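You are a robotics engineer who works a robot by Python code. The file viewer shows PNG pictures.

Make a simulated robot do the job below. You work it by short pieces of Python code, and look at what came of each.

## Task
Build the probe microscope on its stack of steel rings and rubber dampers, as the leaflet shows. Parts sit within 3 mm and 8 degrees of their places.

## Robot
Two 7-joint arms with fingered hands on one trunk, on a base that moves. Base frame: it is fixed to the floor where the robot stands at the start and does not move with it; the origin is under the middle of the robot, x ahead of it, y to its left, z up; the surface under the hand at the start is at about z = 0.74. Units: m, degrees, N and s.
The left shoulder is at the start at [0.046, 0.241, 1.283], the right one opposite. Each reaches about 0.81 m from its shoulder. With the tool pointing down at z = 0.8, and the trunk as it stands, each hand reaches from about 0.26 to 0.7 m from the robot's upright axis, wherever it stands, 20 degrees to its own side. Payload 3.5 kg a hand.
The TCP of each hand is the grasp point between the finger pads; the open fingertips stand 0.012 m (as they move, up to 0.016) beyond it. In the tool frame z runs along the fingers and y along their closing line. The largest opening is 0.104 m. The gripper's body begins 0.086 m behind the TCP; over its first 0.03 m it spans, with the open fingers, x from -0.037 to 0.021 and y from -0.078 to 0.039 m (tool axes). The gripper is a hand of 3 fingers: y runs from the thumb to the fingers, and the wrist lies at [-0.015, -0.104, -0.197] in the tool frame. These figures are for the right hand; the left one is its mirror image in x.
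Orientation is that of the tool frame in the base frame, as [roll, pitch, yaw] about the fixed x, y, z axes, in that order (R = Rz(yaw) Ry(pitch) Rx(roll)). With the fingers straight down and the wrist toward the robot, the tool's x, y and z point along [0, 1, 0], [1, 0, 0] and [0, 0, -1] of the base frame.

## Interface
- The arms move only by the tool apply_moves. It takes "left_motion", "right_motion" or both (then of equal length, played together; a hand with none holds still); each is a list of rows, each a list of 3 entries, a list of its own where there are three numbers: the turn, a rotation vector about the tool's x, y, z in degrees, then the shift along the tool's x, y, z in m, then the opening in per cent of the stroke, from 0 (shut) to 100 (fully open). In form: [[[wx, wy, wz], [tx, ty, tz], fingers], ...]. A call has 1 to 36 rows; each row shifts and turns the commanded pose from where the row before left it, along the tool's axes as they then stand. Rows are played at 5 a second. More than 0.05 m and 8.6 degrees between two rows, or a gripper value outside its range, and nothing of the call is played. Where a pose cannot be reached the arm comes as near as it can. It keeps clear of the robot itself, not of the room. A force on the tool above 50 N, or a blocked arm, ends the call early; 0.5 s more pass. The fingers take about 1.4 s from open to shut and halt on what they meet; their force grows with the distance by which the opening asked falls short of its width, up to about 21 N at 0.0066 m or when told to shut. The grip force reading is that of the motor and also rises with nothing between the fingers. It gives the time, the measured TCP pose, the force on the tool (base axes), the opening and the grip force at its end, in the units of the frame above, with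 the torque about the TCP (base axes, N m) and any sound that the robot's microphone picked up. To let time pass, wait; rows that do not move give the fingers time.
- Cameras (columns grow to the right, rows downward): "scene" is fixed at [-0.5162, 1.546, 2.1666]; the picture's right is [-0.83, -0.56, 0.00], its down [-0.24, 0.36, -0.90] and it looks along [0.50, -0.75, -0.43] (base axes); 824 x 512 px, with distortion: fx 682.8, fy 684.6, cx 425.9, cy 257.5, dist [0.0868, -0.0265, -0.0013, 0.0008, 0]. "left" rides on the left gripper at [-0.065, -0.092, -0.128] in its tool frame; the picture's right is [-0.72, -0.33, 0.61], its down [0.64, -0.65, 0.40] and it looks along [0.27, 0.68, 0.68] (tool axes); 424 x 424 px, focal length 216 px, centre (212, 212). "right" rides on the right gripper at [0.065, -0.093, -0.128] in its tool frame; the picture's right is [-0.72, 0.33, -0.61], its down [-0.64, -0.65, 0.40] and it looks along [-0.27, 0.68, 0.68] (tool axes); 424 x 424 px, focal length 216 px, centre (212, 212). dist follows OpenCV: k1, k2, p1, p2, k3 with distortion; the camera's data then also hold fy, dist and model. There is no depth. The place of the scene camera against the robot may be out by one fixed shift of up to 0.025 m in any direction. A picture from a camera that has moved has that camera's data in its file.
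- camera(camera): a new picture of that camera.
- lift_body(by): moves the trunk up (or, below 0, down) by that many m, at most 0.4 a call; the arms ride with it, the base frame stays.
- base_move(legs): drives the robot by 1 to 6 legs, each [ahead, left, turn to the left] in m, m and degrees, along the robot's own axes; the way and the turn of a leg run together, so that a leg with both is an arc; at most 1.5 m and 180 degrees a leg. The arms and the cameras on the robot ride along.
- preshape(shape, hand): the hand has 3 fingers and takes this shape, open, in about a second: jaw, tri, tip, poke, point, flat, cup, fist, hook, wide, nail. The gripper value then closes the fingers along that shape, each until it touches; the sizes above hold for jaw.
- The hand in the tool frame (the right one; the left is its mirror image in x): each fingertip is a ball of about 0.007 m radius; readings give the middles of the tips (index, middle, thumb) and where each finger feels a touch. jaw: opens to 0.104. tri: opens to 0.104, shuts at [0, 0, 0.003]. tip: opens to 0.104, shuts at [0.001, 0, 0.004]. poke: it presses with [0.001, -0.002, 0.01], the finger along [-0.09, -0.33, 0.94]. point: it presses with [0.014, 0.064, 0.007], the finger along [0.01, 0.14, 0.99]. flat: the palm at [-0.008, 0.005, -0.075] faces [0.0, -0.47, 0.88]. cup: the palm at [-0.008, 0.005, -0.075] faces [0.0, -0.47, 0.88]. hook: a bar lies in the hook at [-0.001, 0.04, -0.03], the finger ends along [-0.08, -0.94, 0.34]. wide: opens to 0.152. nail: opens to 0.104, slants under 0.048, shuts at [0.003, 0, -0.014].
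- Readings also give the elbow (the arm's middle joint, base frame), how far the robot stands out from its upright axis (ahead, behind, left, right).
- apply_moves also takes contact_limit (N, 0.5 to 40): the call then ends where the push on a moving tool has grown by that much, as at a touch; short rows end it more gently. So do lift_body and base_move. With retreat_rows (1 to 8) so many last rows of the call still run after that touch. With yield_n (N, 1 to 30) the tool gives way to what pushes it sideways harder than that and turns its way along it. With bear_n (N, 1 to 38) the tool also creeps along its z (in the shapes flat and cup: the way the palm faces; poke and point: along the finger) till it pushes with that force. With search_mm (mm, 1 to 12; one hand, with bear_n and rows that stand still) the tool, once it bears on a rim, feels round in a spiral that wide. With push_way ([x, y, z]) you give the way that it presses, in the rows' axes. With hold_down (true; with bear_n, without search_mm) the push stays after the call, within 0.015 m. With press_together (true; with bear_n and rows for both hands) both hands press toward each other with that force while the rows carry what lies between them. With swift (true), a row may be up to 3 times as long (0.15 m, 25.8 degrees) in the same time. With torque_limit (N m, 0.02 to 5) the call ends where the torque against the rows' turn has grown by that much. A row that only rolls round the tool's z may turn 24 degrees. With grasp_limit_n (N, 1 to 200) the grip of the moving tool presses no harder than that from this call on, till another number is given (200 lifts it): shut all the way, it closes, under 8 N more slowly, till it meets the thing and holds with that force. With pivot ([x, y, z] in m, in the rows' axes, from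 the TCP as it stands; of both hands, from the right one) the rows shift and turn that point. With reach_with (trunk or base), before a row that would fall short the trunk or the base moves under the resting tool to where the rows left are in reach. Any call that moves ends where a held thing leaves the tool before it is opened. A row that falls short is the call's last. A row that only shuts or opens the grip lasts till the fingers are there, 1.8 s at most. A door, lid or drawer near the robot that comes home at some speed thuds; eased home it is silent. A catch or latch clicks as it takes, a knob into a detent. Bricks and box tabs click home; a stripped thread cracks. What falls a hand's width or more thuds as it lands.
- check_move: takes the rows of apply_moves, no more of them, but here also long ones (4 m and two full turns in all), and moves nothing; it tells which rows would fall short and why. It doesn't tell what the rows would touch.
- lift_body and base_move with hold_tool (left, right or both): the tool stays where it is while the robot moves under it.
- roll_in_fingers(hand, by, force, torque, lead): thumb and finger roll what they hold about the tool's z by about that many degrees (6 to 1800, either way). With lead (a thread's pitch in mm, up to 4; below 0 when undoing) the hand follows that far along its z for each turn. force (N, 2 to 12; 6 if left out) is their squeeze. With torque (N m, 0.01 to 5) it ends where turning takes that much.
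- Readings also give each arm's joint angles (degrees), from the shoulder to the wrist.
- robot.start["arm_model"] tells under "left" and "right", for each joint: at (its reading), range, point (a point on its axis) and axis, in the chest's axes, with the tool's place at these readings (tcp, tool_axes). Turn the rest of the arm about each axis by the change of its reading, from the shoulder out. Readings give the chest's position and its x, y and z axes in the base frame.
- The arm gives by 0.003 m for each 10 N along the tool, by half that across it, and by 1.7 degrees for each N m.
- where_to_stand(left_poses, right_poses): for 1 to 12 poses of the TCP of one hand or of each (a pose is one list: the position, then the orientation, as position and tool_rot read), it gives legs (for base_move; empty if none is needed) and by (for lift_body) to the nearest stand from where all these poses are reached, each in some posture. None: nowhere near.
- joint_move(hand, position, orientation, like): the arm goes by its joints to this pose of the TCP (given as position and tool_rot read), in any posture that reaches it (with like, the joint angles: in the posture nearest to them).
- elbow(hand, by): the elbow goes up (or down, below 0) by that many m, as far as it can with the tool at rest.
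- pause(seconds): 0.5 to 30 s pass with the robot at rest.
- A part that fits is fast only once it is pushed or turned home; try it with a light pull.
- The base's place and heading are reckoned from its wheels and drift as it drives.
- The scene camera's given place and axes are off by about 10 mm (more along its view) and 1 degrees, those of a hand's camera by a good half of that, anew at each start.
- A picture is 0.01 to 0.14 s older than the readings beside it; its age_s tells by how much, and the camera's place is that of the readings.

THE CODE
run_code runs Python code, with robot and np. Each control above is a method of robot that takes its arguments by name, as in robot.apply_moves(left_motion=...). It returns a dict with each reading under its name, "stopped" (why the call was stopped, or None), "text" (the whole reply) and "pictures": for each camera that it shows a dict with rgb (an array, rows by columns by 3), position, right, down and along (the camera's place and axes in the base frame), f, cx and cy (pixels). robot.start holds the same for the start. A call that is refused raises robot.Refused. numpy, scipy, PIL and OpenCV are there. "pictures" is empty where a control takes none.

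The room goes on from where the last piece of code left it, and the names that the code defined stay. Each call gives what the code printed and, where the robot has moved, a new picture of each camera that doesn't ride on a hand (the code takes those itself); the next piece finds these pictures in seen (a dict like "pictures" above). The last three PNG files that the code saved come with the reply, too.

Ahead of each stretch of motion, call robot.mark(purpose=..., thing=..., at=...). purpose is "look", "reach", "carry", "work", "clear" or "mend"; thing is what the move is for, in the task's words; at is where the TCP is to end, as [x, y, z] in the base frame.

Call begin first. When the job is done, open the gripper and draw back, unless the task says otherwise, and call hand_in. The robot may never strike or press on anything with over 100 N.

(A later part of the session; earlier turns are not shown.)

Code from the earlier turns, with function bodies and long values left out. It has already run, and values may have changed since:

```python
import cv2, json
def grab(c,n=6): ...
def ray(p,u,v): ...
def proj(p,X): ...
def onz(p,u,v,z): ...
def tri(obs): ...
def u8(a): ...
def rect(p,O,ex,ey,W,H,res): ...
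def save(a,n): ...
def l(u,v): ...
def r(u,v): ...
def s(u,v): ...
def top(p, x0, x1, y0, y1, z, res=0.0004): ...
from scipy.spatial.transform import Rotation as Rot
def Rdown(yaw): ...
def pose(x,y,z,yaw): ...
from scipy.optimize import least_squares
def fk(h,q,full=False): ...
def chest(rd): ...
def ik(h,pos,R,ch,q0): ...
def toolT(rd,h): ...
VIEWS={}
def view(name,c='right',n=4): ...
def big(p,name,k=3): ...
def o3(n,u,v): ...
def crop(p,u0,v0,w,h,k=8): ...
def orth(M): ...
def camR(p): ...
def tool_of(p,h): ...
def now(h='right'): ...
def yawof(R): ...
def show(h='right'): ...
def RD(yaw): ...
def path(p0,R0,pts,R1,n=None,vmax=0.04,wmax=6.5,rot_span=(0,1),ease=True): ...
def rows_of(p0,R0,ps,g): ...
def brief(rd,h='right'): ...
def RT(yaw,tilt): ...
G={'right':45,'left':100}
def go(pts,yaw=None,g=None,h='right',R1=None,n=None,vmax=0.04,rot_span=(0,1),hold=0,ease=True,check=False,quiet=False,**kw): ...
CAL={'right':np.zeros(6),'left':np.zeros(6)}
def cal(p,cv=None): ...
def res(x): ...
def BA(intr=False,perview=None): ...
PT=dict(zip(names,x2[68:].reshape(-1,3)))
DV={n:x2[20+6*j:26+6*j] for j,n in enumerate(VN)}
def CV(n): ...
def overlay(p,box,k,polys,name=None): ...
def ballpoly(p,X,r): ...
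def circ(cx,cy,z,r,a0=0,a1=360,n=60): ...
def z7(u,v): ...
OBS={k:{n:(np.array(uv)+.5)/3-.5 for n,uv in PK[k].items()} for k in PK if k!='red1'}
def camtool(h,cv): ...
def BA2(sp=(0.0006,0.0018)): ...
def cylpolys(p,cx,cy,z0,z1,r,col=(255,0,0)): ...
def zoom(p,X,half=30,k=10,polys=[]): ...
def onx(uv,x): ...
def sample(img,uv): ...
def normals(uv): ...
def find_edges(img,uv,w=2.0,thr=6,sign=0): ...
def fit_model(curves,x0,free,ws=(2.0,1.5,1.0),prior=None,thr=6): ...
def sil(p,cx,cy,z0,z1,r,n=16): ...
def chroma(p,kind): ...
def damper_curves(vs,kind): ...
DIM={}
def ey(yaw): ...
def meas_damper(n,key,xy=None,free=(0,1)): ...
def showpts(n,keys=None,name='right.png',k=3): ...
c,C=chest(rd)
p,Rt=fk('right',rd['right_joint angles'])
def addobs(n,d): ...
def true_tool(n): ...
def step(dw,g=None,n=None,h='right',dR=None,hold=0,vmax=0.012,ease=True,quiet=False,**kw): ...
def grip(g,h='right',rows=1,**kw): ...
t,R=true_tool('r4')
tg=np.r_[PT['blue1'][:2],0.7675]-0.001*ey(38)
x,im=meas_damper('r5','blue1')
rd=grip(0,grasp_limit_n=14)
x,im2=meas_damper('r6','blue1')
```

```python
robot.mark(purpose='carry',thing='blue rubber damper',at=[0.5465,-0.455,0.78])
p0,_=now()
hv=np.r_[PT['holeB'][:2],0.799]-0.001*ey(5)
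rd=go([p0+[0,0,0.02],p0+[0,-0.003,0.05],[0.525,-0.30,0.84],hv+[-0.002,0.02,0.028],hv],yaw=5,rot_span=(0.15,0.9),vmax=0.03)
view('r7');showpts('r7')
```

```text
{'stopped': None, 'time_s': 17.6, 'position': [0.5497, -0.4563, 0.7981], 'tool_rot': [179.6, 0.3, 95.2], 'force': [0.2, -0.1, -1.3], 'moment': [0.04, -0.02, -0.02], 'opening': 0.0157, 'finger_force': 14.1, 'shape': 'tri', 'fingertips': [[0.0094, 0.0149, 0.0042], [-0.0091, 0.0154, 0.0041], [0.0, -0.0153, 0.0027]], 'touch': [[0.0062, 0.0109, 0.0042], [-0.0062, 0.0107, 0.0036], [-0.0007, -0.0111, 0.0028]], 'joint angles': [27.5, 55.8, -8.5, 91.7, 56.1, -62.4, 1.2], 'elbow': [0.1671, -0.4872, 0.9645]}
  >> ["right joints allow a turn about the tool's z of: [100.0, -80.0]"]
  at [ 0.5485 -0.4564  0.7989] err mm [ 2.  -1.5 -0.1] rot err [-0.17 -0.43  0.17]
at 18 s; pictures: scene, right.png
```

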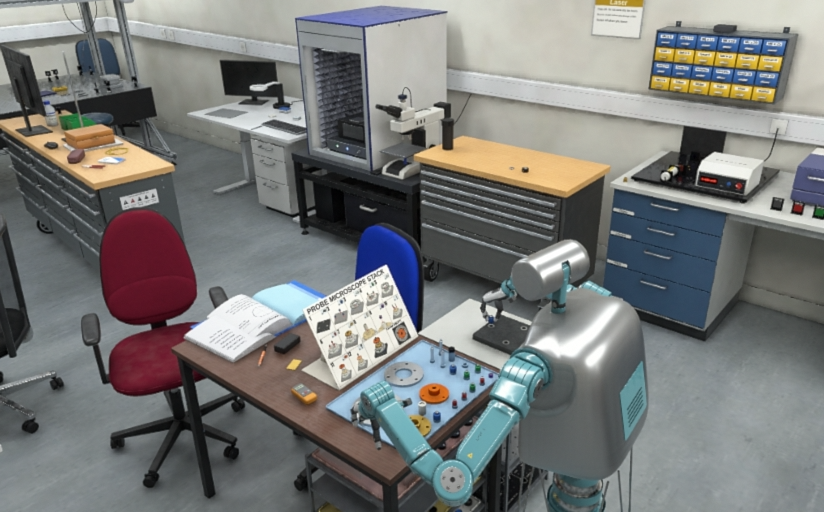

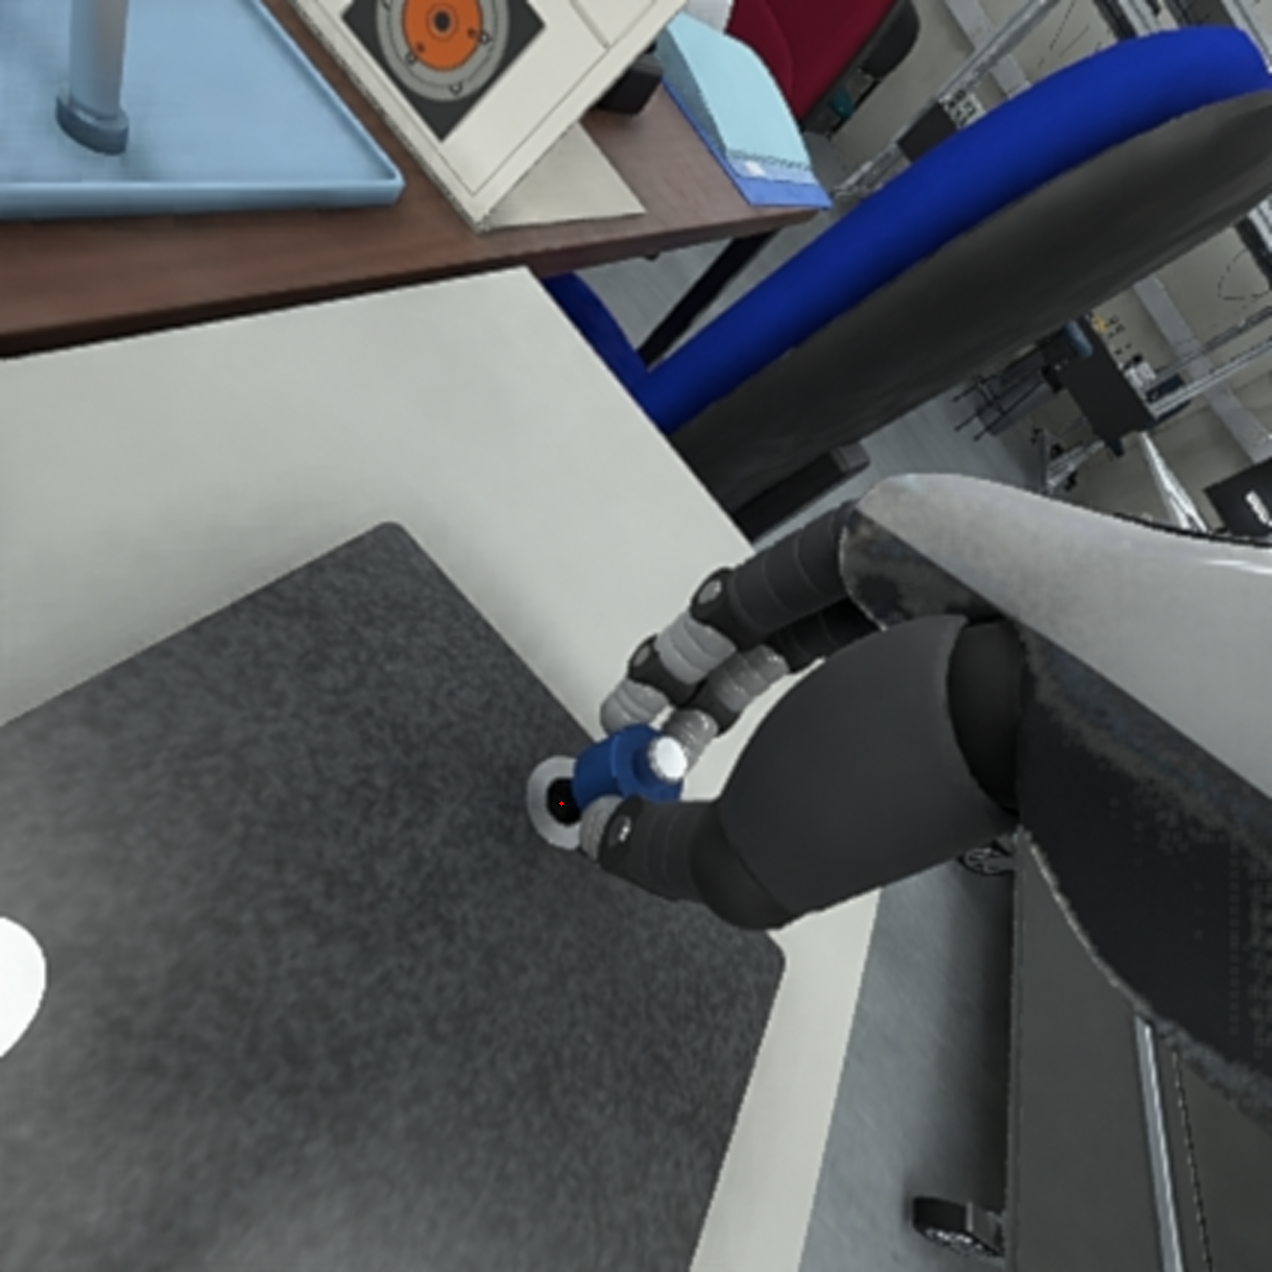

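```python
def gray(p): return np.float32(p['rgb'].mean(2))
PT['holeC']=onz(CV('r1'),(844+.5)/3-.5,(970+.5)/3-.5,0.7653)
def ring_curves(vs,arc=(0,360)):
    def cu(x):
        out=[]
        for p in vs:
            out.append((p,gray(p),circ(x[0],x[1],x[2],x[3],*arc,n=48),0,None))
            out.append((p,gray(p),circ(x[0],x[1],x[2],x[4],*arc,n=24),0,None))
        return out
    return cu
for key,ns in [('holeA',['r0','r1','r2']),('holeB',['r0','r2']),('holeC',['r1'])]:
    for n in ns:
        x,st_,E=fit_model(ring_curves([CV(n)]),np.r_[PT[key][:2],0.7653,0.0135,0.006],[0,1,3,4]);print(key,n,np.round(x,4),st_)
x,st_,E=fit_model(ring_curves([CV('r7')],(50,200)),np.r_[PT['holeB'][:2],0.7653,0.0135,0.0065],[0,1,3,4],ws=(2.5,1.5,1));print(np.round(x,4),st_)
xh=x
def held_curves(p,dims,parts):
    # x: centre of body bottom (world xyz), tilt about x,y
    z0,z1,r,z2,rp=dims[2:7]
    def cu(x):
        Rr=Rot.from_rotvec([x[3],x[4],0]).as_matrix(); c=x[:3]
        q={'position':Rr.T@(p['position']-c)}
        S_=sil(q,0,0,0,z1-z0,r); S_['pin']=circ(0,0,z2-z0,rp,n=24)
        return [(p,p['rgb'],S_[k][sl]@Rr.T+c,0,None) for k,sl in parts]
    return cu
p=CV('r7');t,R=tool_of(VIEWS['r7'],'right')
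al=slice(None)
cu=held_curves(p,DIM['blue1'],[('far',al),('s1',al),('s2',al),('bot',al),('near',al),('pin',al)])
c0=t+R@np.array([0,0.0012,0.015])
x,st_,E=fit_model(cu,np.r_[c0,0,0],range(5),ws=(2.5,1.5,1),prior=np.array([.002,.002,.002,.1,.1]))
print(np.round(x,4),st_,'in tool',np.round(R.T@(x[:3]-t),4),'tilt',np.degrees(x[3:]))
pol=[(proj(p,c_[2]),(255,255,0)) for c_ in cu(x)]+[(proj(p,circ(*xh[:4])),(255,0,0)),(proj(p,circ(*xh[:3],xh[4])),(255,0,0))]
for e,nr,ok in E: pol+=[(q,(0,255,0)) for q in e[ok]]
save(zoom(p,x[:3],40,14,pol),'right.png')
```

```text
holeA r0 [ 0.4461 -0.3831  0.7653  0.0133  0.0065] (72, 0.06)
holeA r1 [ 0.4461 -0.3833  0.7653  0.0133  0.0066] (72, 0.07)
holeA r2 [ 0.4461 -0.3828  0.7653  0.0132  0.0068] (72, 0.07)
holeB r0 [ 0.5476 -0.4547  0.7653  0.0131  0.006 ] (72, 0.05)
holeB r2 [ 0.5477 -0.4548  0.7653  0.0132  0.0063] (64, 0.06)
holeC r1 [ 0.4351 -0.5076  0.7653  0.0133  0.0066] (72, 0.09)
[ 0.5494 -0.4558  0.7653  0.0133  0.007 ] (72, 0.08)
[ 0.5487 -0.4568  0.7851 -0.0303  0.0622] (70, 0.21) in tool [-0.0003 -0.      0.0138] tilt [-1.73758042  3.56241526]
at 18 s; pictures: right.png
```

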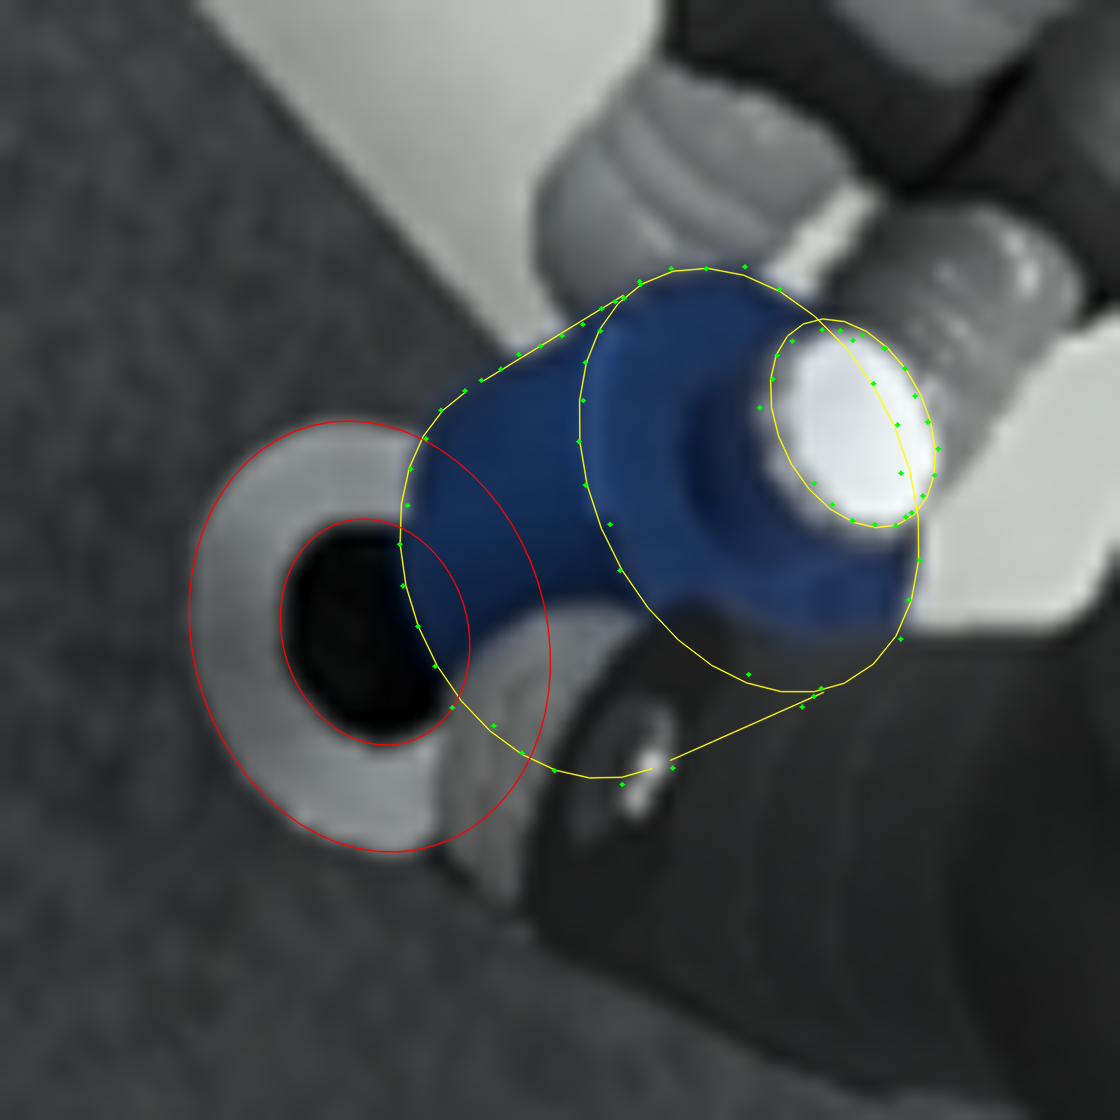

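```python
SC=np.array([0.4763,-0.4485]);SA=-5.0;ZB=0.7653
def pol2(r,a,c=None): 
    c=SC if c is None else c
    return c+r*np.array([np.cos(np.radians(a)),np.sin(np.radians(a))])
def plate_edges(p,hs,z=None,n=30):
    out=[];z=ZB if z is None else z
    for k in range(4):
        nv=ey(SA+90*k);tv=ey(SA+90*k+90);c=np.r_[SC,z]+nv*hs
        if (p['position']-c)@nv<-0.005:
            out.append(c+np.linspace(-hs+0.008,hs-0.008,n)[:,None]*tv)
    return out
HANDPOLY=np.array([[195,240],[235,190],[283,155],[424,170],[424,390],[340,330],[335,285],[255,330],[185,305],[180,280]])
def offhand(e): return np.array([cv2.pointPolygonTest(HANDPOLY.astype(np.float32),(float(a),float(b)),False)<0 for a,b in e])
for n in ['r0','r1','r2']:
    p=CV(n)
    for i in range(len(plate_edges(p,0.09))):
        x,st_,E=fit_model(lambda x:[(p,gray(p),plate_edges(p,x[0])[i],0,offhand)],[0.093],[0],ws=(4,2,1),thr=20);print(n,i,np.round(x,4),st_)
```

```text
r0 0 [0.0936] (7, 0.03)
r0 1 [0.0938] (9, 0.03)
numpy/_core/fromnumeric.py:3860: RuntimeWarning: Mean of empty slice.
  return _methods._mean(a, axis=axis, dtype=dtype,
numpy/_core/_methods.py:144: RuntimeWarning: invalid value encountered in scalar divide
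  ret = ret.dtype.type(ret / rcount)
r1 0 [0.093] (0, nan)
r1 1 [0.0944] (17, 0.11)
r2 0 [0.0936] (14, 0.05)
r2 1 [0.0942] (15, 0.09)
at 18 s; pictures: none, as the robot has not moved
```

```python
HS=0.094
for k,a in [('holeB',0),('holeA',120),('holeC',240)]: PT[k]=np.r_[pol2(0.072,SA+a),ZB]
def locate(n,lm,ws=(3,1.5,1),sp=(0.0015,0.0018),thr=12,draw=None):
    """lm(p)-> list of (pts3d, maskfn). refines DV[n]"""
    v=VIEWS[n];h=v['cam'];p0=cal(v,CAL[h]+DV.get(n,0));LM=lm(p0);img=v['rgb']
    def cu(x):
        p=cal(v,CAL[h]+x); return [(p,img,X,0,mf) for X,mf in LM]
    x=np.array(DV.get(n,np.zeros(6)),float);pr=np.r_[[sp[0]]*3,[sp[1]]*3]
    for w in ws:
        p=cal(v,CAL[h]+x);E=[]
        for X,mf in LM:
            e,nr,ok=find_edges(img,proj(p,X),w,thr); ok&=((X-p['position'])@p['along']>0.03)
            if mf is not None: ok&=mf(e)
            E.append((X[ok],e[ok],nr[ok]))
        Xa,ea,na=[np.vstack([q[i] for q in E]) for i in range(3)]
        f=lambda y: np.r_[((proj(cal(v,CAL[h]+y),Xa)-ea)*na).sum(1)/0.3,y/pr]
        s_=least_squares(f,x,loss='cauchy',x_scale=0.001);x=s_.x
    DV[n]=x;sd=np.sqrt(np.diag(np.linalg.inv(s_.jac.T@s_.jac)))
    print('locate',n,'n',len(Xa),'med',round(float(np.median(np.abs(s_.fun[:-6]))*0.3),2),np.round(x[:3]*1000,2),np.round(np.degrees(x[3:]),2),'sd',np.round(sd[:3]*1000,2))
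    if draw:
        p=CV(n);overlay(p,(0,0,424,424),3,[(proj(p,X),(255,0,0)) for X,_ in LM if ((X-p['position'])@p['along']>0.03).all()]+[(q,(0,255,0)) for q in ea],draw)
    return x
def lm_base(holes):
    def lm(p):
        out=[(X,offhand) for X in plate_edges(p,HS,n=40)]
        for k in holes: out.append((circ(*PT[k],0.0133,n=48),offhand))
        return out
    return lm
locate('r7',lm_base(['holeA','holeB','holeC']),draw='right.png')
def held(n,dims,c_tool,parts=None,show=None,pin=0.007):
    p=CV(n);t,R=true_tool(n)
    cu=held_curves(p,dims,parts or [('far',slice(0,5)),('s1',al),('bot',slice(8,16)),('near',slice(6,16)),('pin',al),('far',slice(11,14))])
    x,st_,E=fit_model(cu,np.r_[t+R@np.array(c_tool),0,0],range(5),ws=(2.5,1.5,1),prior=np.array([.001,.001,.001,.06,.06]))
    tip=x[:3]+Rot.from_rotvec([x[3],x[4],0]).apply([0,0,-pin])
    print('held bottom',np.round(x[:3],4),st_,'in tool',np.round(R.T@(x[:3]-t),4),'tilt',np.round(np.degrees(x[3:]),1),'tip',np.round(tip,4))
    pol=[(proj(p,c_[2]),(255,255,0)) for c_ in cu(x)]
    for e,nr,ok in E: pol+=[(q,(0,255,0)) for q in e[ok]]
    return x,tip,pol
x,tip,pol=held('r7',DIM['blue1'],[0,0.0005,0.0145])
print(PT['holeB']-tip)
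save(zoom(CV('r7'),x[:3],40,10,pol+[(proj(CV('r7'),circ(*PT['holeB'],0.0133)),(255,0,0))]),'left.png')
```

```text
locate r7 n 90 med 0.1 [ 0.48 -2.37  1.55] [-0.41 -0.01 -0.24] sd [0.24 0.37 0.26]
held bottom [ 0.5479 -0.4566  0.7833] (42, 0.24) in tool [-0.0009  0.0003  0.0147] tilt [-1.8  4.6] tip [ 0.5473 -0.4569  0.7764]
[ 0.00073343  0.00208815 -0.01105627]
at 18 s; pictures: right.png, left.png
```

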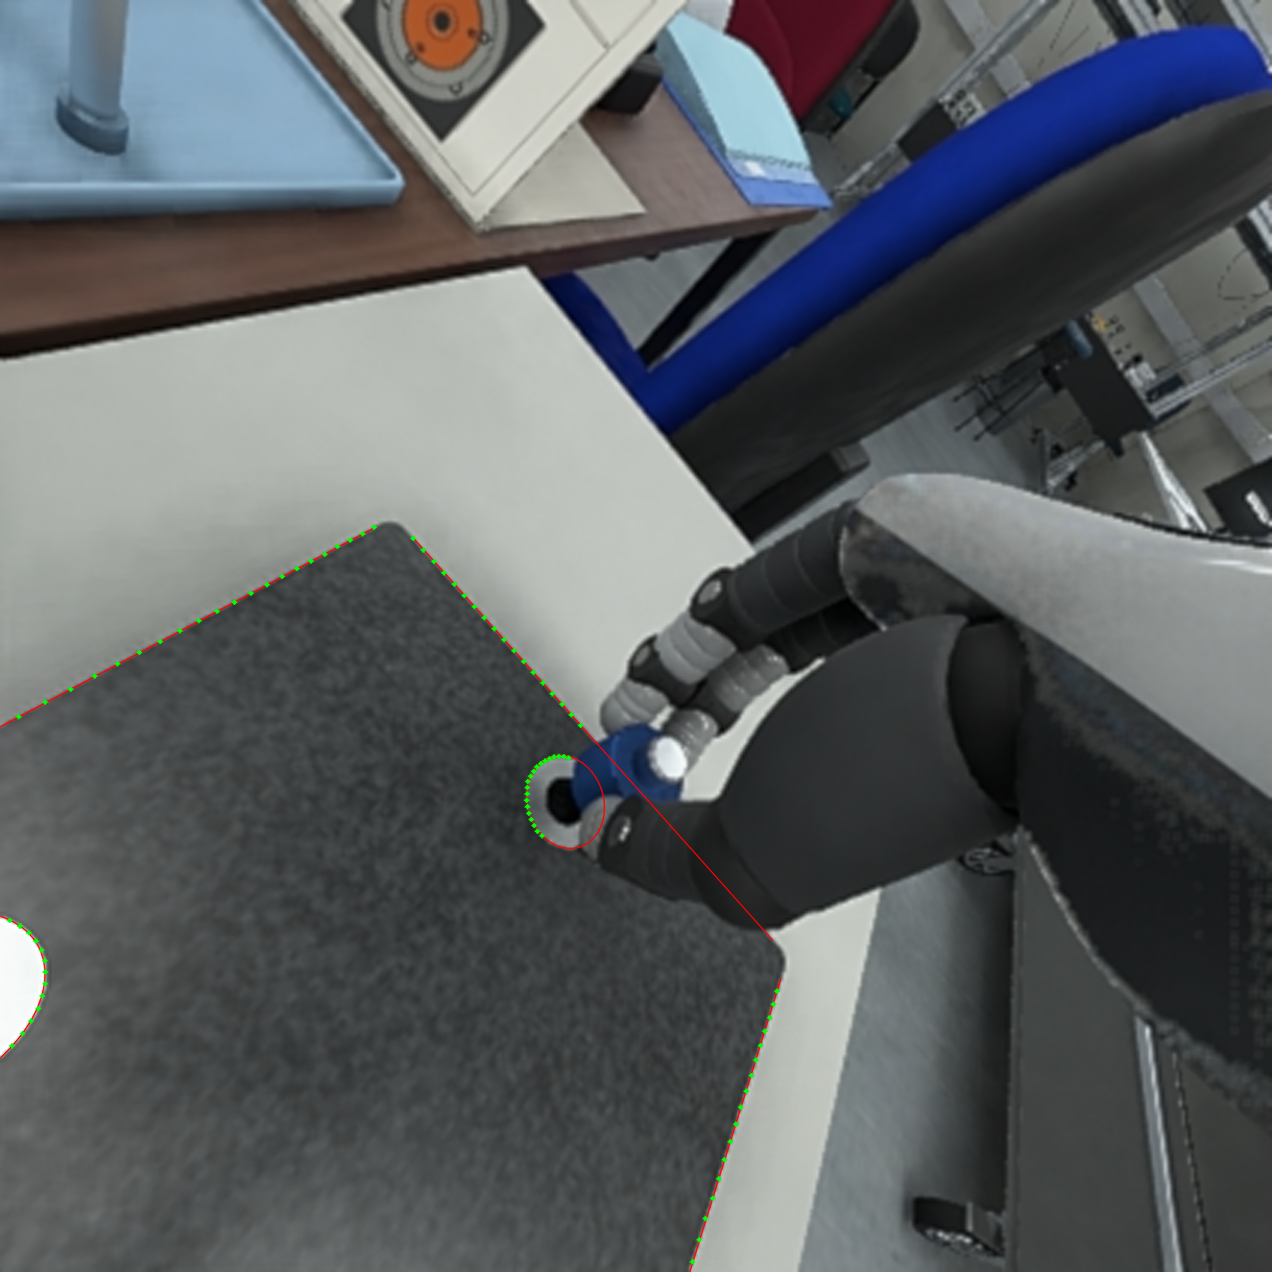

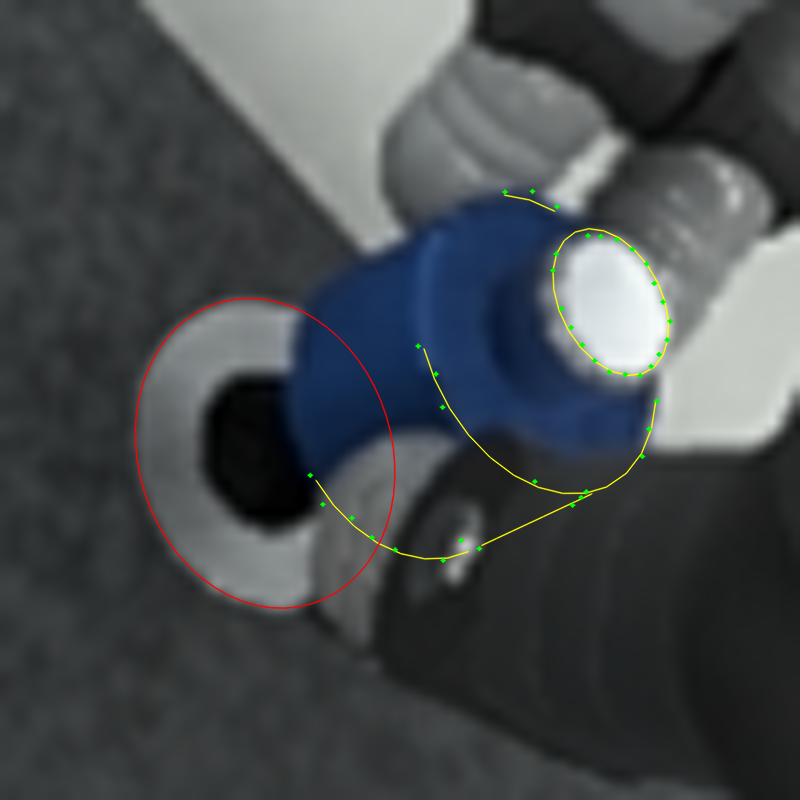

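```python
VIS=[('far',slice(11,16)),('s2',al),('bot',slice(0,9)),('near',slice(0,9)),('pin',al),('far',slice(3,6))]
ims=[]
for n in ['r5','r6','r7']:
    x,tip,pol=held(n,DIM['blue1'],[0,0.0005,0.0145],VIS)
    ims.append(overlay(VIEWS[n],(175,225,65,65),8,pol))
print(PT['holeB']-tip)
save(np.hstack(ims),'right.png')
```

```text
held bottom [ 0.5118 -0.1953  0.7544] (54, 0.12) in tool [0.     0.0008 0.015 ] tilt [-1.2  0.9] tip [ 0.5117 -0.1955  0.7474]
held bottom [ 0.5118 -0.1961  0.755 ] (53, 0.18) in tool [-0.0005  0.0001  0.0147] tilt [-2.4  1.4] tip [ 0.5117 -0.1964  0.748 ]
held bottom [ 0.5478 -0.4561  0.7838] (55, 0.17) in tool [-0.0004  0.0003  0.0143] tilt [-1.4  3.3] tip [ 0.5474 -0.4563  0.7768]
[ 0.00060629  0.00148563 -0.01147618]
at 18 s; pictures: right.png
```

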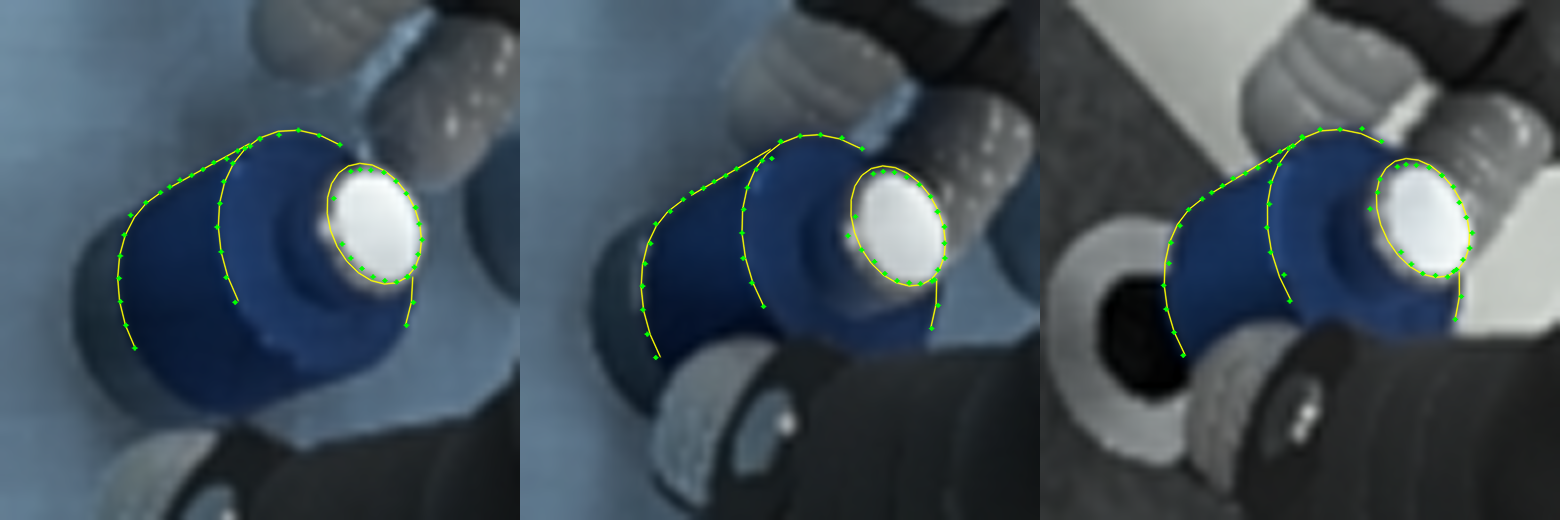

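```python
def down(dxy,dz_first,dz_total,lim=6,st=0.003,h='right',dR=None,**kw):
    p0,R0=now(h);R1=R0 if dR is None else Rot.from_rotvec(dR,degrees=True).as_matrix()@R0
    ps=[(p0+[dxy[0]*0.6,dxy[1]*0.6,-dz_first*0.5],R0@Rot.from_rotvec(Rot.from_matrix(R0.T@R1).as_rotvec()*0.6).as_matrix()),(p0+[dxy[0],dxy[1],-dz_first],R1)]
    k=int(np.ceil((dz_total-dz_first)/st))
    ps+=[(p0+[dxy[0],dxy[1],-z],R1) for z in np.linspace(dz_first,dz_total,k+1)[1:]]
    rd=robot.apply_moves(**{h+'_motion':rows_of(p0,R0,ps,G[h])},contact_limit=lim,**kw);brief(rd,h)
    p,R=now(h);print('  moved mm',np.round((p-p0)*1000,1),'at',np.round(p,4));return rd
rd=down([0.0006,0.0015],0.006,0.022,lim=6)
view('r8');locate('r8',lm_base(['holeA','holeB','holeC']))
x,tip,pol=held('r8',DIM['blue1'],[0,0.0005,0.0145],VIS);print(PT['holeB']-x[:3])
save(zoom(CV('r8'),x[:3],40,10,pol+[(proj(CV('r8'),circ(*PT['holeB'],0.0133)),(255,0,0))]),'right.png')
```

```text
{'stopped': None, 'time_s': 19.4, 'position': [0.5491, -0.4564, 0.7797], 'tool_rot': [179.5, 0.3, 95.2], 'force': [-0.7, 0.5, 4.1], 'moment': [0.02, 0.0, 0.01], 'opening': 0.0164, 'finger_force': 14.0, 'shape': 'tri', 'fingertips': [[0.0091, 0.0141, 0.0039], [-0.0093, 0.0145, 0.0032], [0.0009, -0.016, 0.003]], 'touch': [[0.0062, 0.0108, 0.0037], [-0.0062, 0.0102, 0.0028], [-0.0006, -0.0112, 0.0033]], 'joint angles': [26.5, 54.3, -9.2, 90.1, 55.0, -59.9, 0.3], 'elbow': [0.1639, -0.4821, 0.9551]}
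  >> ["right joints allow a turn about the tool's z of: [150.0, -80.0]"]
  moved mm [ -0.1   1.2 -19. ] at [ 0.5485 -0.4552  0.7799]
locate r8 n 72 med 0.07 [ 0.38 -1.94  1.13] [-0.32  0.02 -0.09] sd [0.21 0.29 0.26]
held bottom [ 0.5485 -0.4553  0.765 ] (53, 0.13) in tool [-0.0006  0.001   0.0142] tilt [-1.2  1.1] tip [ 0.5484 -0.4555  0.758 ]
[-0.00048085  0.0005668   0.00030758]
at 19 s; pictures: scene, right.png
```

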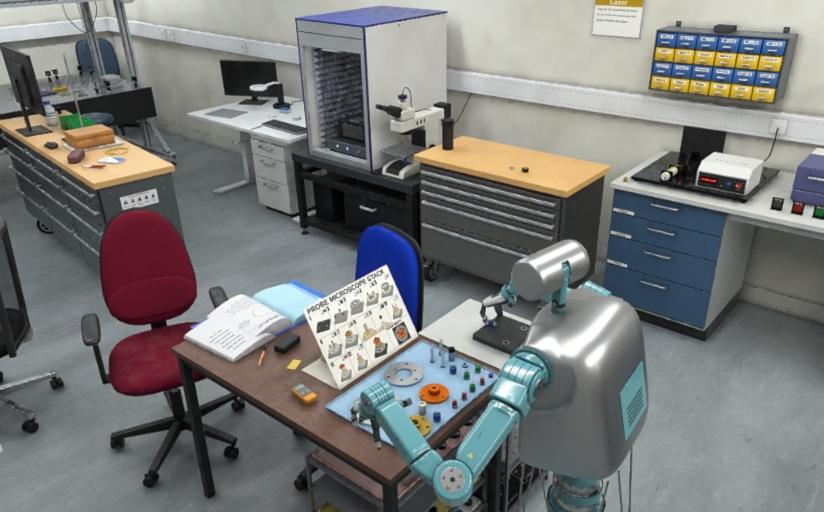

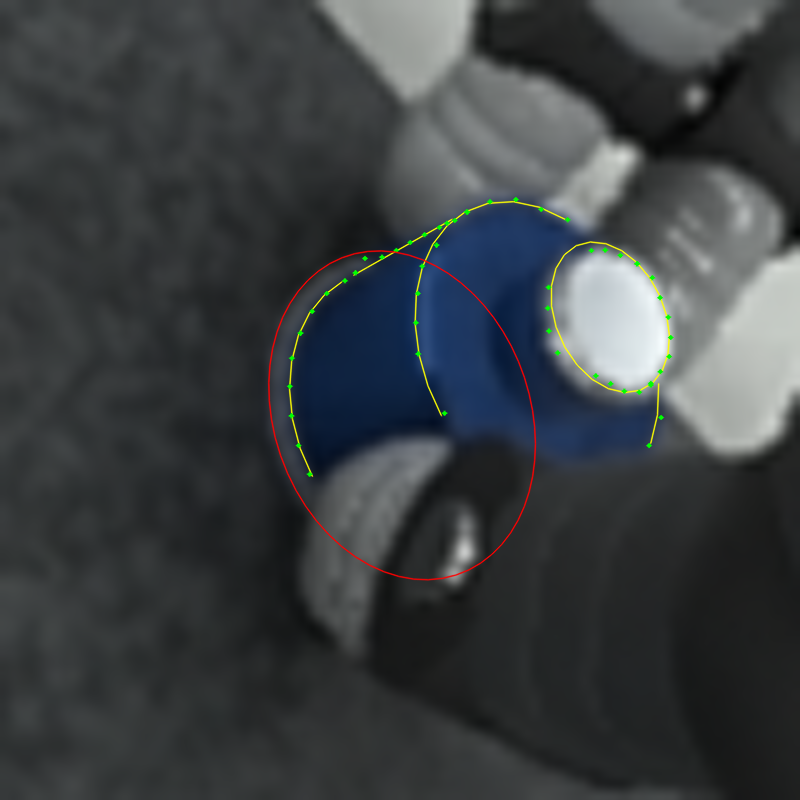

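```python
def cen(keys): return np.mean([PT[k] for k in keys],0)
def ring_c(vs):
    def cu(x):
        cx,cy,z0,z1,ro,ri=x;out=[]
        for p,mf in vs:
            S_=sil(p,cx,cy,z0,z1,ro,40)
            for k in ['far','bot','near']: out.append((p,p['rgb'],S_[k],0,mf))
            if ri>0.001: out.append((p,p['rgb'],circ(cx,cy,z1,ri,n=50),0,mf))
        return out
    return cu
def offL(e): return offhand(np.c_[423-e[:,0],e[:,1]])&(e[:,0]>0)
def VS(ns): return [(CV(n),offL if n[0]=='l' else offhand) for n in ns]
for key,ks,ns,ro,ri in [('big',['bo-92','bo27','bo147','bi-32','bi-152','bi88'],['r3','r4','l0','l2','l3'],0.085,0.044),('small',['so175','so54','so-63','si115','si-5','si-125'],['r0','r2','r3','r4','l1','l2','l3'],0.07,0.03),
    ('orange',['or-65','or175','or55'],['r2','r3','r4','l0','l1','l2'],0.05,0),('brass',['brL-33','brL87','brL-153','brS-93','brS27','brS147'],['l0','l2','l3'],0.052,0)]:
    c0=cen(ks)
    x,st_,E=fit_model(ring_c(VS(ns)),[c0[0],c0[1],0.745,0.753,ro,ri],range(6) if ri else range(5),ws=(3,2,1.2,1));DIM[key]=x
    print(key,np.round(x,4),st_,'holes centre',np.round(c0,4))
    print('   ',[(k,round(float(np.hypot(*(PT[k]-c0)[:2])),4),round(float(np.degrees(np.arctan2((PT[k]-c0)[1],(PT[k]-c0)[0]))),1)) for k in ks])
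def cyl_c(vs,ks=('far','s1','s2','bot','near')):
    def cu(x):
        out=[]
        for p,mf in vs:
            S_=sil(p,*x[:5],24)
            for k in ks: out.append((p,p['rgb'],S_[k],0,mf))
        return out
    return cu
for key,x0,ns in [('orhub',[*DIM['orange'][:2],0.753,0.773,0.019],['r2','r3','r4','l1','l2']),('brhub',[*DIM['brass'][:2],0.753,0.769,0.018],['l2','l3']),('tube',[*PT['tube'][:2],0.745,0.779,0.0125],['l1','l2','l3','r3']),
   ('purple',[*PT['purple'][:2],0.745,0.7565,0.008],['r1','r2','r3']),('knob',[*PT['probe'][:2],0.780,0.793,0.011],['r0','r1','r2']),('phold',[*PT['probe'][:2],0.745,0.78,0.011],['r0','r1','r2'])]:
    x,st_,E=fit_model(cyl_c(VS(ns)),x0,range(5),ws=(3,2,1.2,1));DIM[key]=x;print(key,np.round(x,4),st_)
ims=[]
for n,key,hf in [('r4','big',70),('r3','small',50),('r3','orange',70),('l3','brass',70),('l3','tube',35),('r1','knob',35)]:
    p=CV(n);d=DIM[key];pol=cylpolys(p,*d[:5])
    if key=='orange':pol+=cylpolys(p,*DIM['orhub'][:5])
    if key=='brass':pol+=cylpolys(p,*DIM['brhub'][:5])
    if key=='knob':pol+=cylpolys(p,*DIM['phold'][:5],(255,255,0))
    ims.append(zoom(p,np.r_[d[:2],d[2]],hf,int(280/hf),pol)[:500,:500])
save(np.vstack([np.hstack(ims[:3]),np.hstack(ims[3:])]),'right.png')
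```

```text
big [0.6256 0.1632 0.7432 0.7523 0.0849 0.0445] (706, 0.18) holes centre [0.6254 0.1631 0.7534]
    [('bo-92', 0.072, -93.4), ('bo27', 0.0725, 26.6), ('bo147', 0.0721, 146.8), ('bi-32', 0.057, -33.2), ('bi-152', 0.0572, -153.4), ('bi88', 0.057, 86.7)]
small [ 0.6634 -0.0341  0.7437  0.7527  0.0688  0.0301] (1154, 0.17) holes centre [ 0.6636 -0.0341  0.7534]
    [('so175', 0.0574, 174.7), ('so54', 0.0575, 54.2), ('so-63', 0.0568, -65.4), ('si115', 0.0412, 114.9), ('si-5', 0.0411, -5.7), ('si-125', 0.0411, -125.3)]
orange [5.137e-01 2.000e-04 7.439e-01 7.527e-01 4.970e-02 0.000e+00] (631, 0.1) holes centre [0.5137 0.     0.7533]
    [('or-65', 0.04, -65.4), ('or175', 0.0401, 174.5), ('or55', 0.04, 54.5)]
brass [0.4742 0.1724 0.7528 0.7533 0.0519 0.    ] (360, 0.13) holes centre [0.4741 0.1722 0.7533]
    [('brL-33', 0.0412, -34.0), ('brL87', 0.041, 86.3), ('brL-153', 0.041, -153.8), ('brS-93', 0.04, -93.7), ('brS27', 0.04, 26.2), ('brS147', 0.0402, 146.1)]
orhub [5.137e-01 1.000e-04 7.536e-01 7.730e-01 1.880e-02] (451, 0.15)
brhub [0.474  0.1723 0.7536 0.767  0.0186] (191, 0.2)
tube [0.4951 0.0982 0.7434 0.7792 0.013 ] (332, 0.18)
purple [ 0.403  -0.1902  0.7452  0.756   0.0079] (287, 0.18)
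knob [ 0.5707 -0.2021  0.7828  0.7954  0.0114] (281, 0.1)
phold [ 0.5714 -0.2021  0.7438  0.7824  0.0116] (253, 0.09)
at 19 s; pictures: right.png
```

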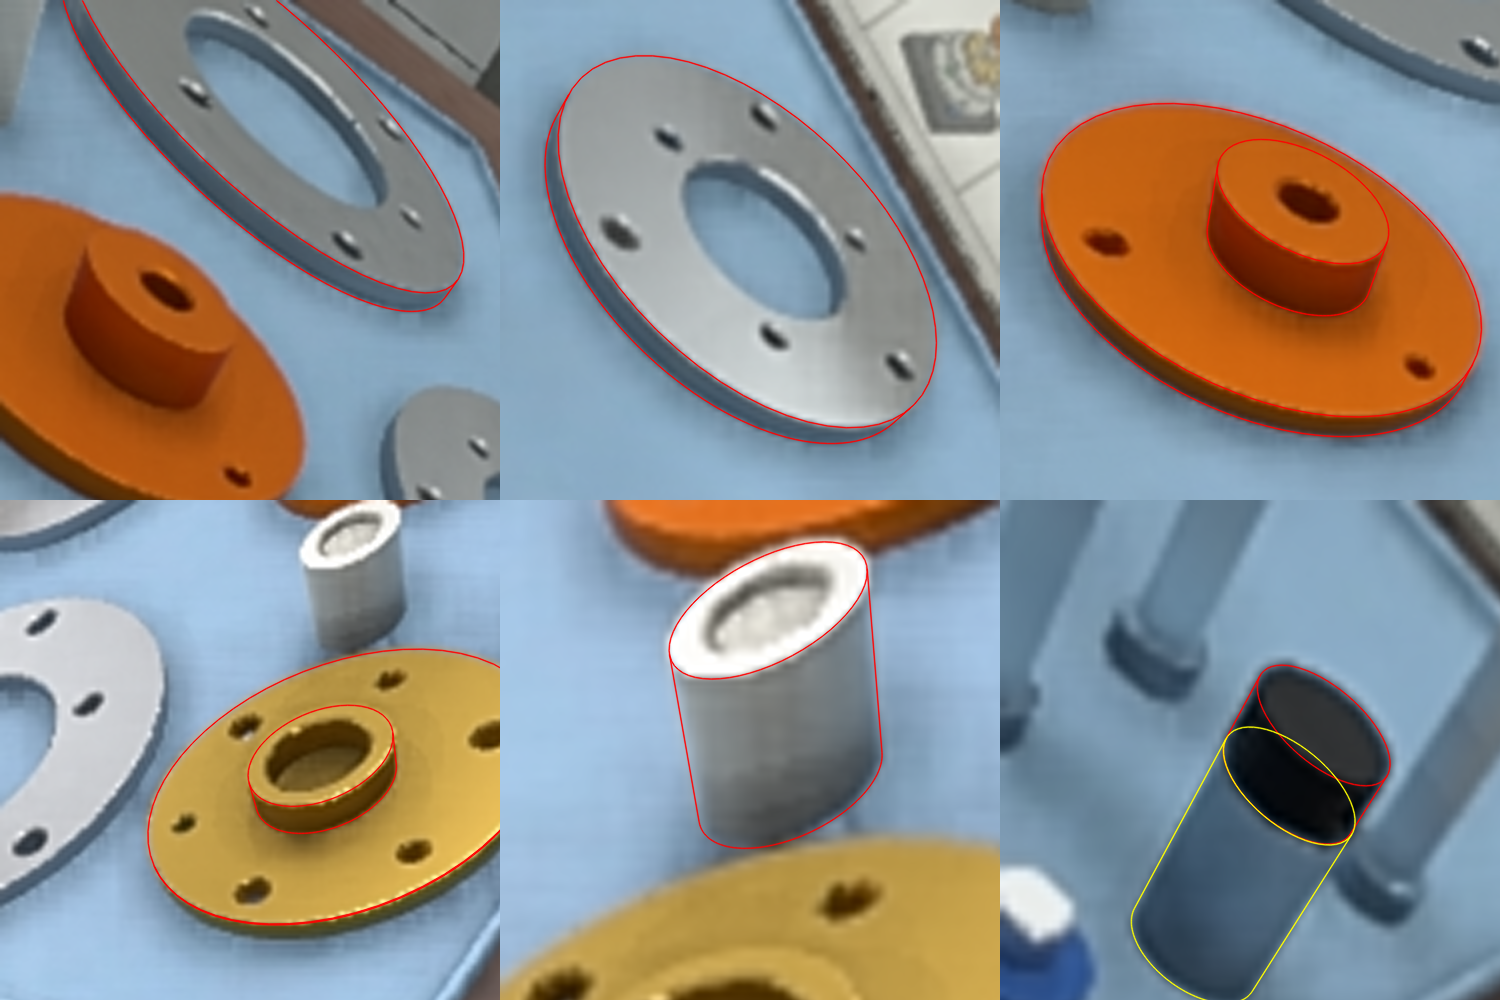

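```python
DIM['brass'][2]=0.7435
DIM['blue3']=DIM['blue1'].copy();DIM['blue3'][:2]=PT['blue3'][:2]
DIM['blue2'][2:]=DIM['blue1'][2:]
ONMAT={'big','small','orange','brass','tube','purple','knob','phold','blue2','blue3','green1','green2','red3'}
def lm_mat(excl=()):
    def lm(p):
        out=[];mf=offhand if p['cam']=='right' else offL
        for k in ONMAT:
            if k in excl: continue
            d=DIM[k]; n=40 if d[4]>0.03 else 12
            S_=sil(p,*d[:5],n)
            for kk in (['far','bot'] if d[4]>0.03 else ['far','s1','s2','bot']): out.append((S_[kk],mf))
            if k in('big','small'): out.append((circ(d[0],d[1],d[3],d[5],n=40),mf))
        return out
    return lm
def leave(pts,yaw,g_open,g_end=None,h='right',up=0.03,vmax=0.035,rot_span=(0.15,0.9),R1=None):
    """open in place, rise, and travel on to pts"""
    p0,R0=now(h);R1=RD(yaw) if R1 is None else R1
    ps=path(p0,R0,[p0+[0,0,up*0.5],p0+[0,0,up]]+list(pts),R1,vmax=vmax,rot_span=rot_span)
    g_end=g_open if g_end is None else g_end
    gs=[g_open if i<3 else g_end for i in range(len(ps))]
    rows=[[[0,0,0],[0,0,0],float(g_open)]]+rows_of(p0,R0,ps,gs)
    rd=robot.apply_moves(**{h+'_motion':rows});G[h]=g_end;brief(rd,h)
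    p,R=now(h); print('  at',np.round(p,4),'err mm',np.round((p-np.array(pts[-1]))*1000,1),'rot err',np.round(Rot.from_matrix(R@R1.T).as_rotvec(degrees=True),2))
    return rd
NV=[8]
def nv(h='right'):
    NV[0]+=1;n=h[0]+str(NV[0]);view(n,h);return n
def aim_pick(key,yaw,zg,off=0.001,damper=True):
    n=nv();locate(n,lm_mat(),ws=(4,2.5,1.5,1))
    p=CV(n)
    if damper:
        x,st_,E=fit_model(damper_curves([p],None),DIM[key],[0,1],ws=(2.5,1.5,1.0))
    else:
        x,st_,E=fit_model(cyl_c([(p,None)]),DIM[key],[0,1],ws=(2.5,1.5,1.0))
    t,R=true_tool(n); tg=np.r_[x[:2],zg]-off*ey(yaw)
    print(n,key,np.round(x[:2],4),st_,'shift from map',np.round((x[:2]-DIM[key][:2])*1000,1),'to go mm',np.round((tg-t)*1000,1))
    im=zoom(p,np.r_[x[:2],x[3]],60,6,cylpolys(p,*x[:5],(255,255,0)))
    return tg-t,im
def close_on(d,force=14,h='right',n=3):
    p0,R0=now(h)
    ps=[(p0+d*np.array([a,a,b]),R0) for a,b in {2:[(1,.55),(1,1)],3:[(.7,.3),(1,.72),(1,1)],4:[(.6,.2),(1,.5),(1,.8),(1,1)]}[n]]
    rows=rows_of(p0,R0,ps,G[h])+[[[0,0,0],[0,0,0],float(G[h])],[[0,0,0],[0,0,0],0.0]]
    rd=robot.apply_moves(**{h+'_motion':rows},grasp_limit_n=force);G[h]=0;brief(rd,h)
    p,R=now(h);print('  moved mm',np.round((p-p0)*1000,1));return rd
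robot.mark(purpose='reach',thing='second blue rubber damper',at=[0.5235,-0.138,0.7675])
hv=np.r_[DIM['blue2'][:2],0.79]-0.001*ey(32)
rd=leave([[0.535,-0.33,0.845],hv+[-0.005,-0.03,0.048],hv+[0,0,0.02],hv],32,38)
d,im=aim_pick('blue2',32,0.7675);save(im,'right.png')
```

```text
{'stopped': None, 'time_s': 24.5, 'position': [0.5239, -0.1391, 0.7869], 'tool_rot': [-179.7, -0.1, 122.1], 'force': [0.6, -0.2, 0.3], 'moment': [0.0, 0.02, -0.01], 'opening': 0.038, 'finger_force': 0.0, 'shape': 'tri', 'fingertips': [[0.0097, 0.0273, 0.0044], [-0.008, 0.0253, 0.0038], [0.0001, -0.0279, 0.0027]], 'joint angles': [40.9, 31.2, -37.0, 110.2, 36.8, -75.8, 13.0], 'elbow': [0.2421, -0.3809, 0.8992]}
  >> ["right joints allow a turn about the tool's z of: [100.0, -180.0]"]
  at [ 0.5233 -0.1381  0.7884] err mm [-0.2  0.4 -1.6] rot err [-0.01  0.31 -0.08]
locate r9 n 442 med 0.18 [-0.08 -1.51  1.81] [-0.01  0.21  0.01] sd [0.09 0.08 0.12]
r9 blue2 [ 0.5244 -0.138 ] (83, 0.12) shift from map [0.1 0. ] to go mm [  1.8   0.1 -18.9]
at 25 s; pictures: scene, right.png
```

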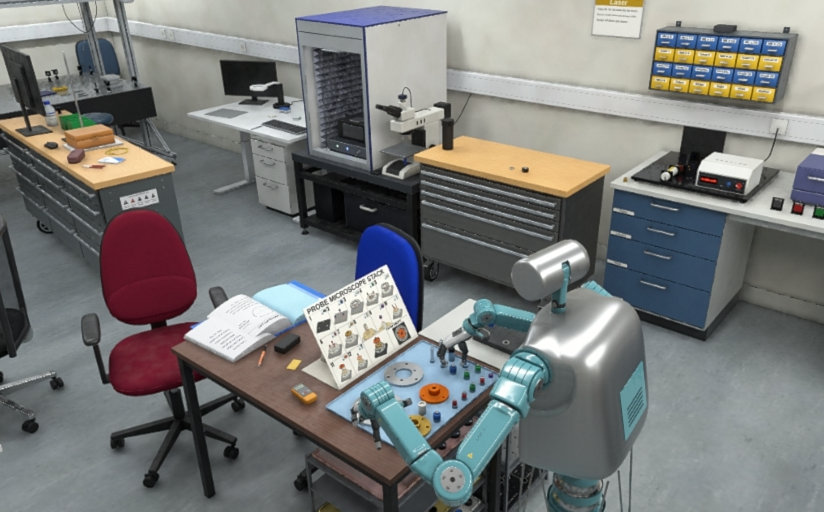

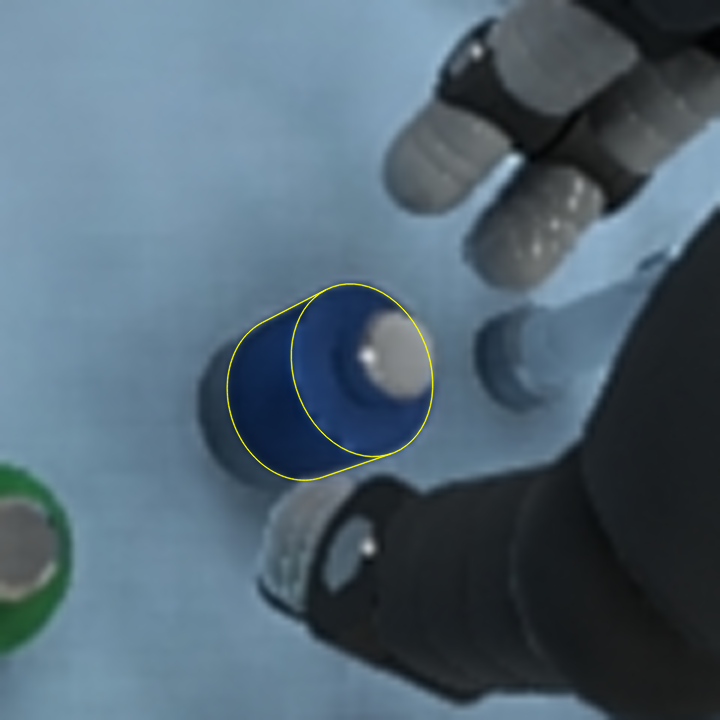

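```python
rd=close_on(d)
ONMAT.discard('blue2')
assert len(rd.get('right_touch',[]))>=3
robot.mark(purpose='carry',thing='second blue rubber damper',at=[*PT['holeC'][:2],0.78])
p0,_=now()
hv=np.r_[PT['holeC'][:2],0.799]
rd=go([p0+[0,0,0.02],p0+[-0.004,-0.003,0.05],[0.475,-0.30,0.84],hv+[0.002,0.02,0.028],hv],yaw=0,rot_span=(0.15,0.9),vmax=0.035)
def aim_place(dims,tgt,lm,c_tool,rr=0.0133,pin=0.007,vis=None):
    n=nv();locate(n,lm,draw='left.png')
    x,tip,pol=held(n,dims,c_tool,vis or VIS,pin=pin)
    d=tgt-tip;print(n,'tip to go mm',np.round(d*1000,1),'bottom to go',np.round((tgt-x[:3])*1000,1))
    p=CV(n);save(zoom(p,x[:3],40,10,pol+[(proj(p,circ(*tgt,rr)),(255,0,0))]),'right.png')
    return d,x
d,x=aim_place(DIM['blue1'],PT['holeC'],lm_base(['holeA','holeC']),[0,0.0005,0.0145])
```

```text
{'stopped': None, 'time_s': 26.8, 'position': [0.5256, -0.139, 0.7681], 'tool_rot': [-179.8, -0.1, 122.1], 'force': [-0.1, 0.5, -0.1], 'mean force': [0.44, 0.53, 0.08], 'moment': [0.02, -0.02, 0.02], 'opening': 0.017, 'finger_force': 9.6, 'shape': 'tri', 'fingertips': [[0.009, 0.0125, 0.0047], [-0.0092, 0.0138, 0.0034], [-0.0001, -0.0177, 0.0033]], 'touch': [[0.0063, 0.0091, 0.005], [-0.0062, 0.0101, 0.0032], [0.0, -0.0113, 0.003]], 'joint angles': [39.5, 30.8, -37.7, 107.9, 35.5, -72.8, 12.0], 'elbow': [0.2393, -0.3802, 0.8953]}
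  >> ["right joints allow a turn about the tool's z of: [100.0, -180.0]"]
  moved mm [  0.5   1.5 -19.5]
{'stopped': None, 'time_s': 30.6, 'position': [0.436, -0.5105, 0.7984], 'tool_rot': [-179.7, 0.0, 90.0], 'force': [0.0, -0.3, -0.5], 'moment': [-0.02, 0.01, 0.0], 'opening': 0.0132, 'finger_force': 13.8, 'shape': 'tri', 'fingertips': [[0.0101, 0.0121, 0.0033], [-0.0083, 0.0143, 0.0047], [0.0006, -0.0172, 0.0026]], 'touch': [[0.0075, 0.0096, 0.0039], [-0.0061, 0.0108, 0.0043], [-0.0001, -0.0118, 0.0027]], 'joint angles': [-13.6, 59.2, 26.6, 106.7, 61.7, -59.2, 1.9], 'elbow': [0.0517, -0.5058, 0.9808]}
  >> ["right joints allow a turn about the tool's z of: [90.0, -170.0]"]
  at [ 0.4356 -0.5084  0.7989] err mm [ 0.6 -1.  -0.1] rot err [ 0.    0.23 -0.08]
locate r10 n 140 med 0.11 [ 0.66 -0.78 -0.32] [-0.17 -0.03 -0.04] sd [0.27 0.16 0.16]
held bottom [ 0.4358 -0.5092  0.7853] (57, 0.2) in tool [-0.0014  0.0006  0.0143] tilt [-2.3 -1.8] tip [ 0.436  -0.5094  0.7783]
r10 tip to go mm [ -1.   2. -13.] bottom to go [ -0.8   1.7 -20. ]
at 31 s; pictures: scene, left.png, right.png
```

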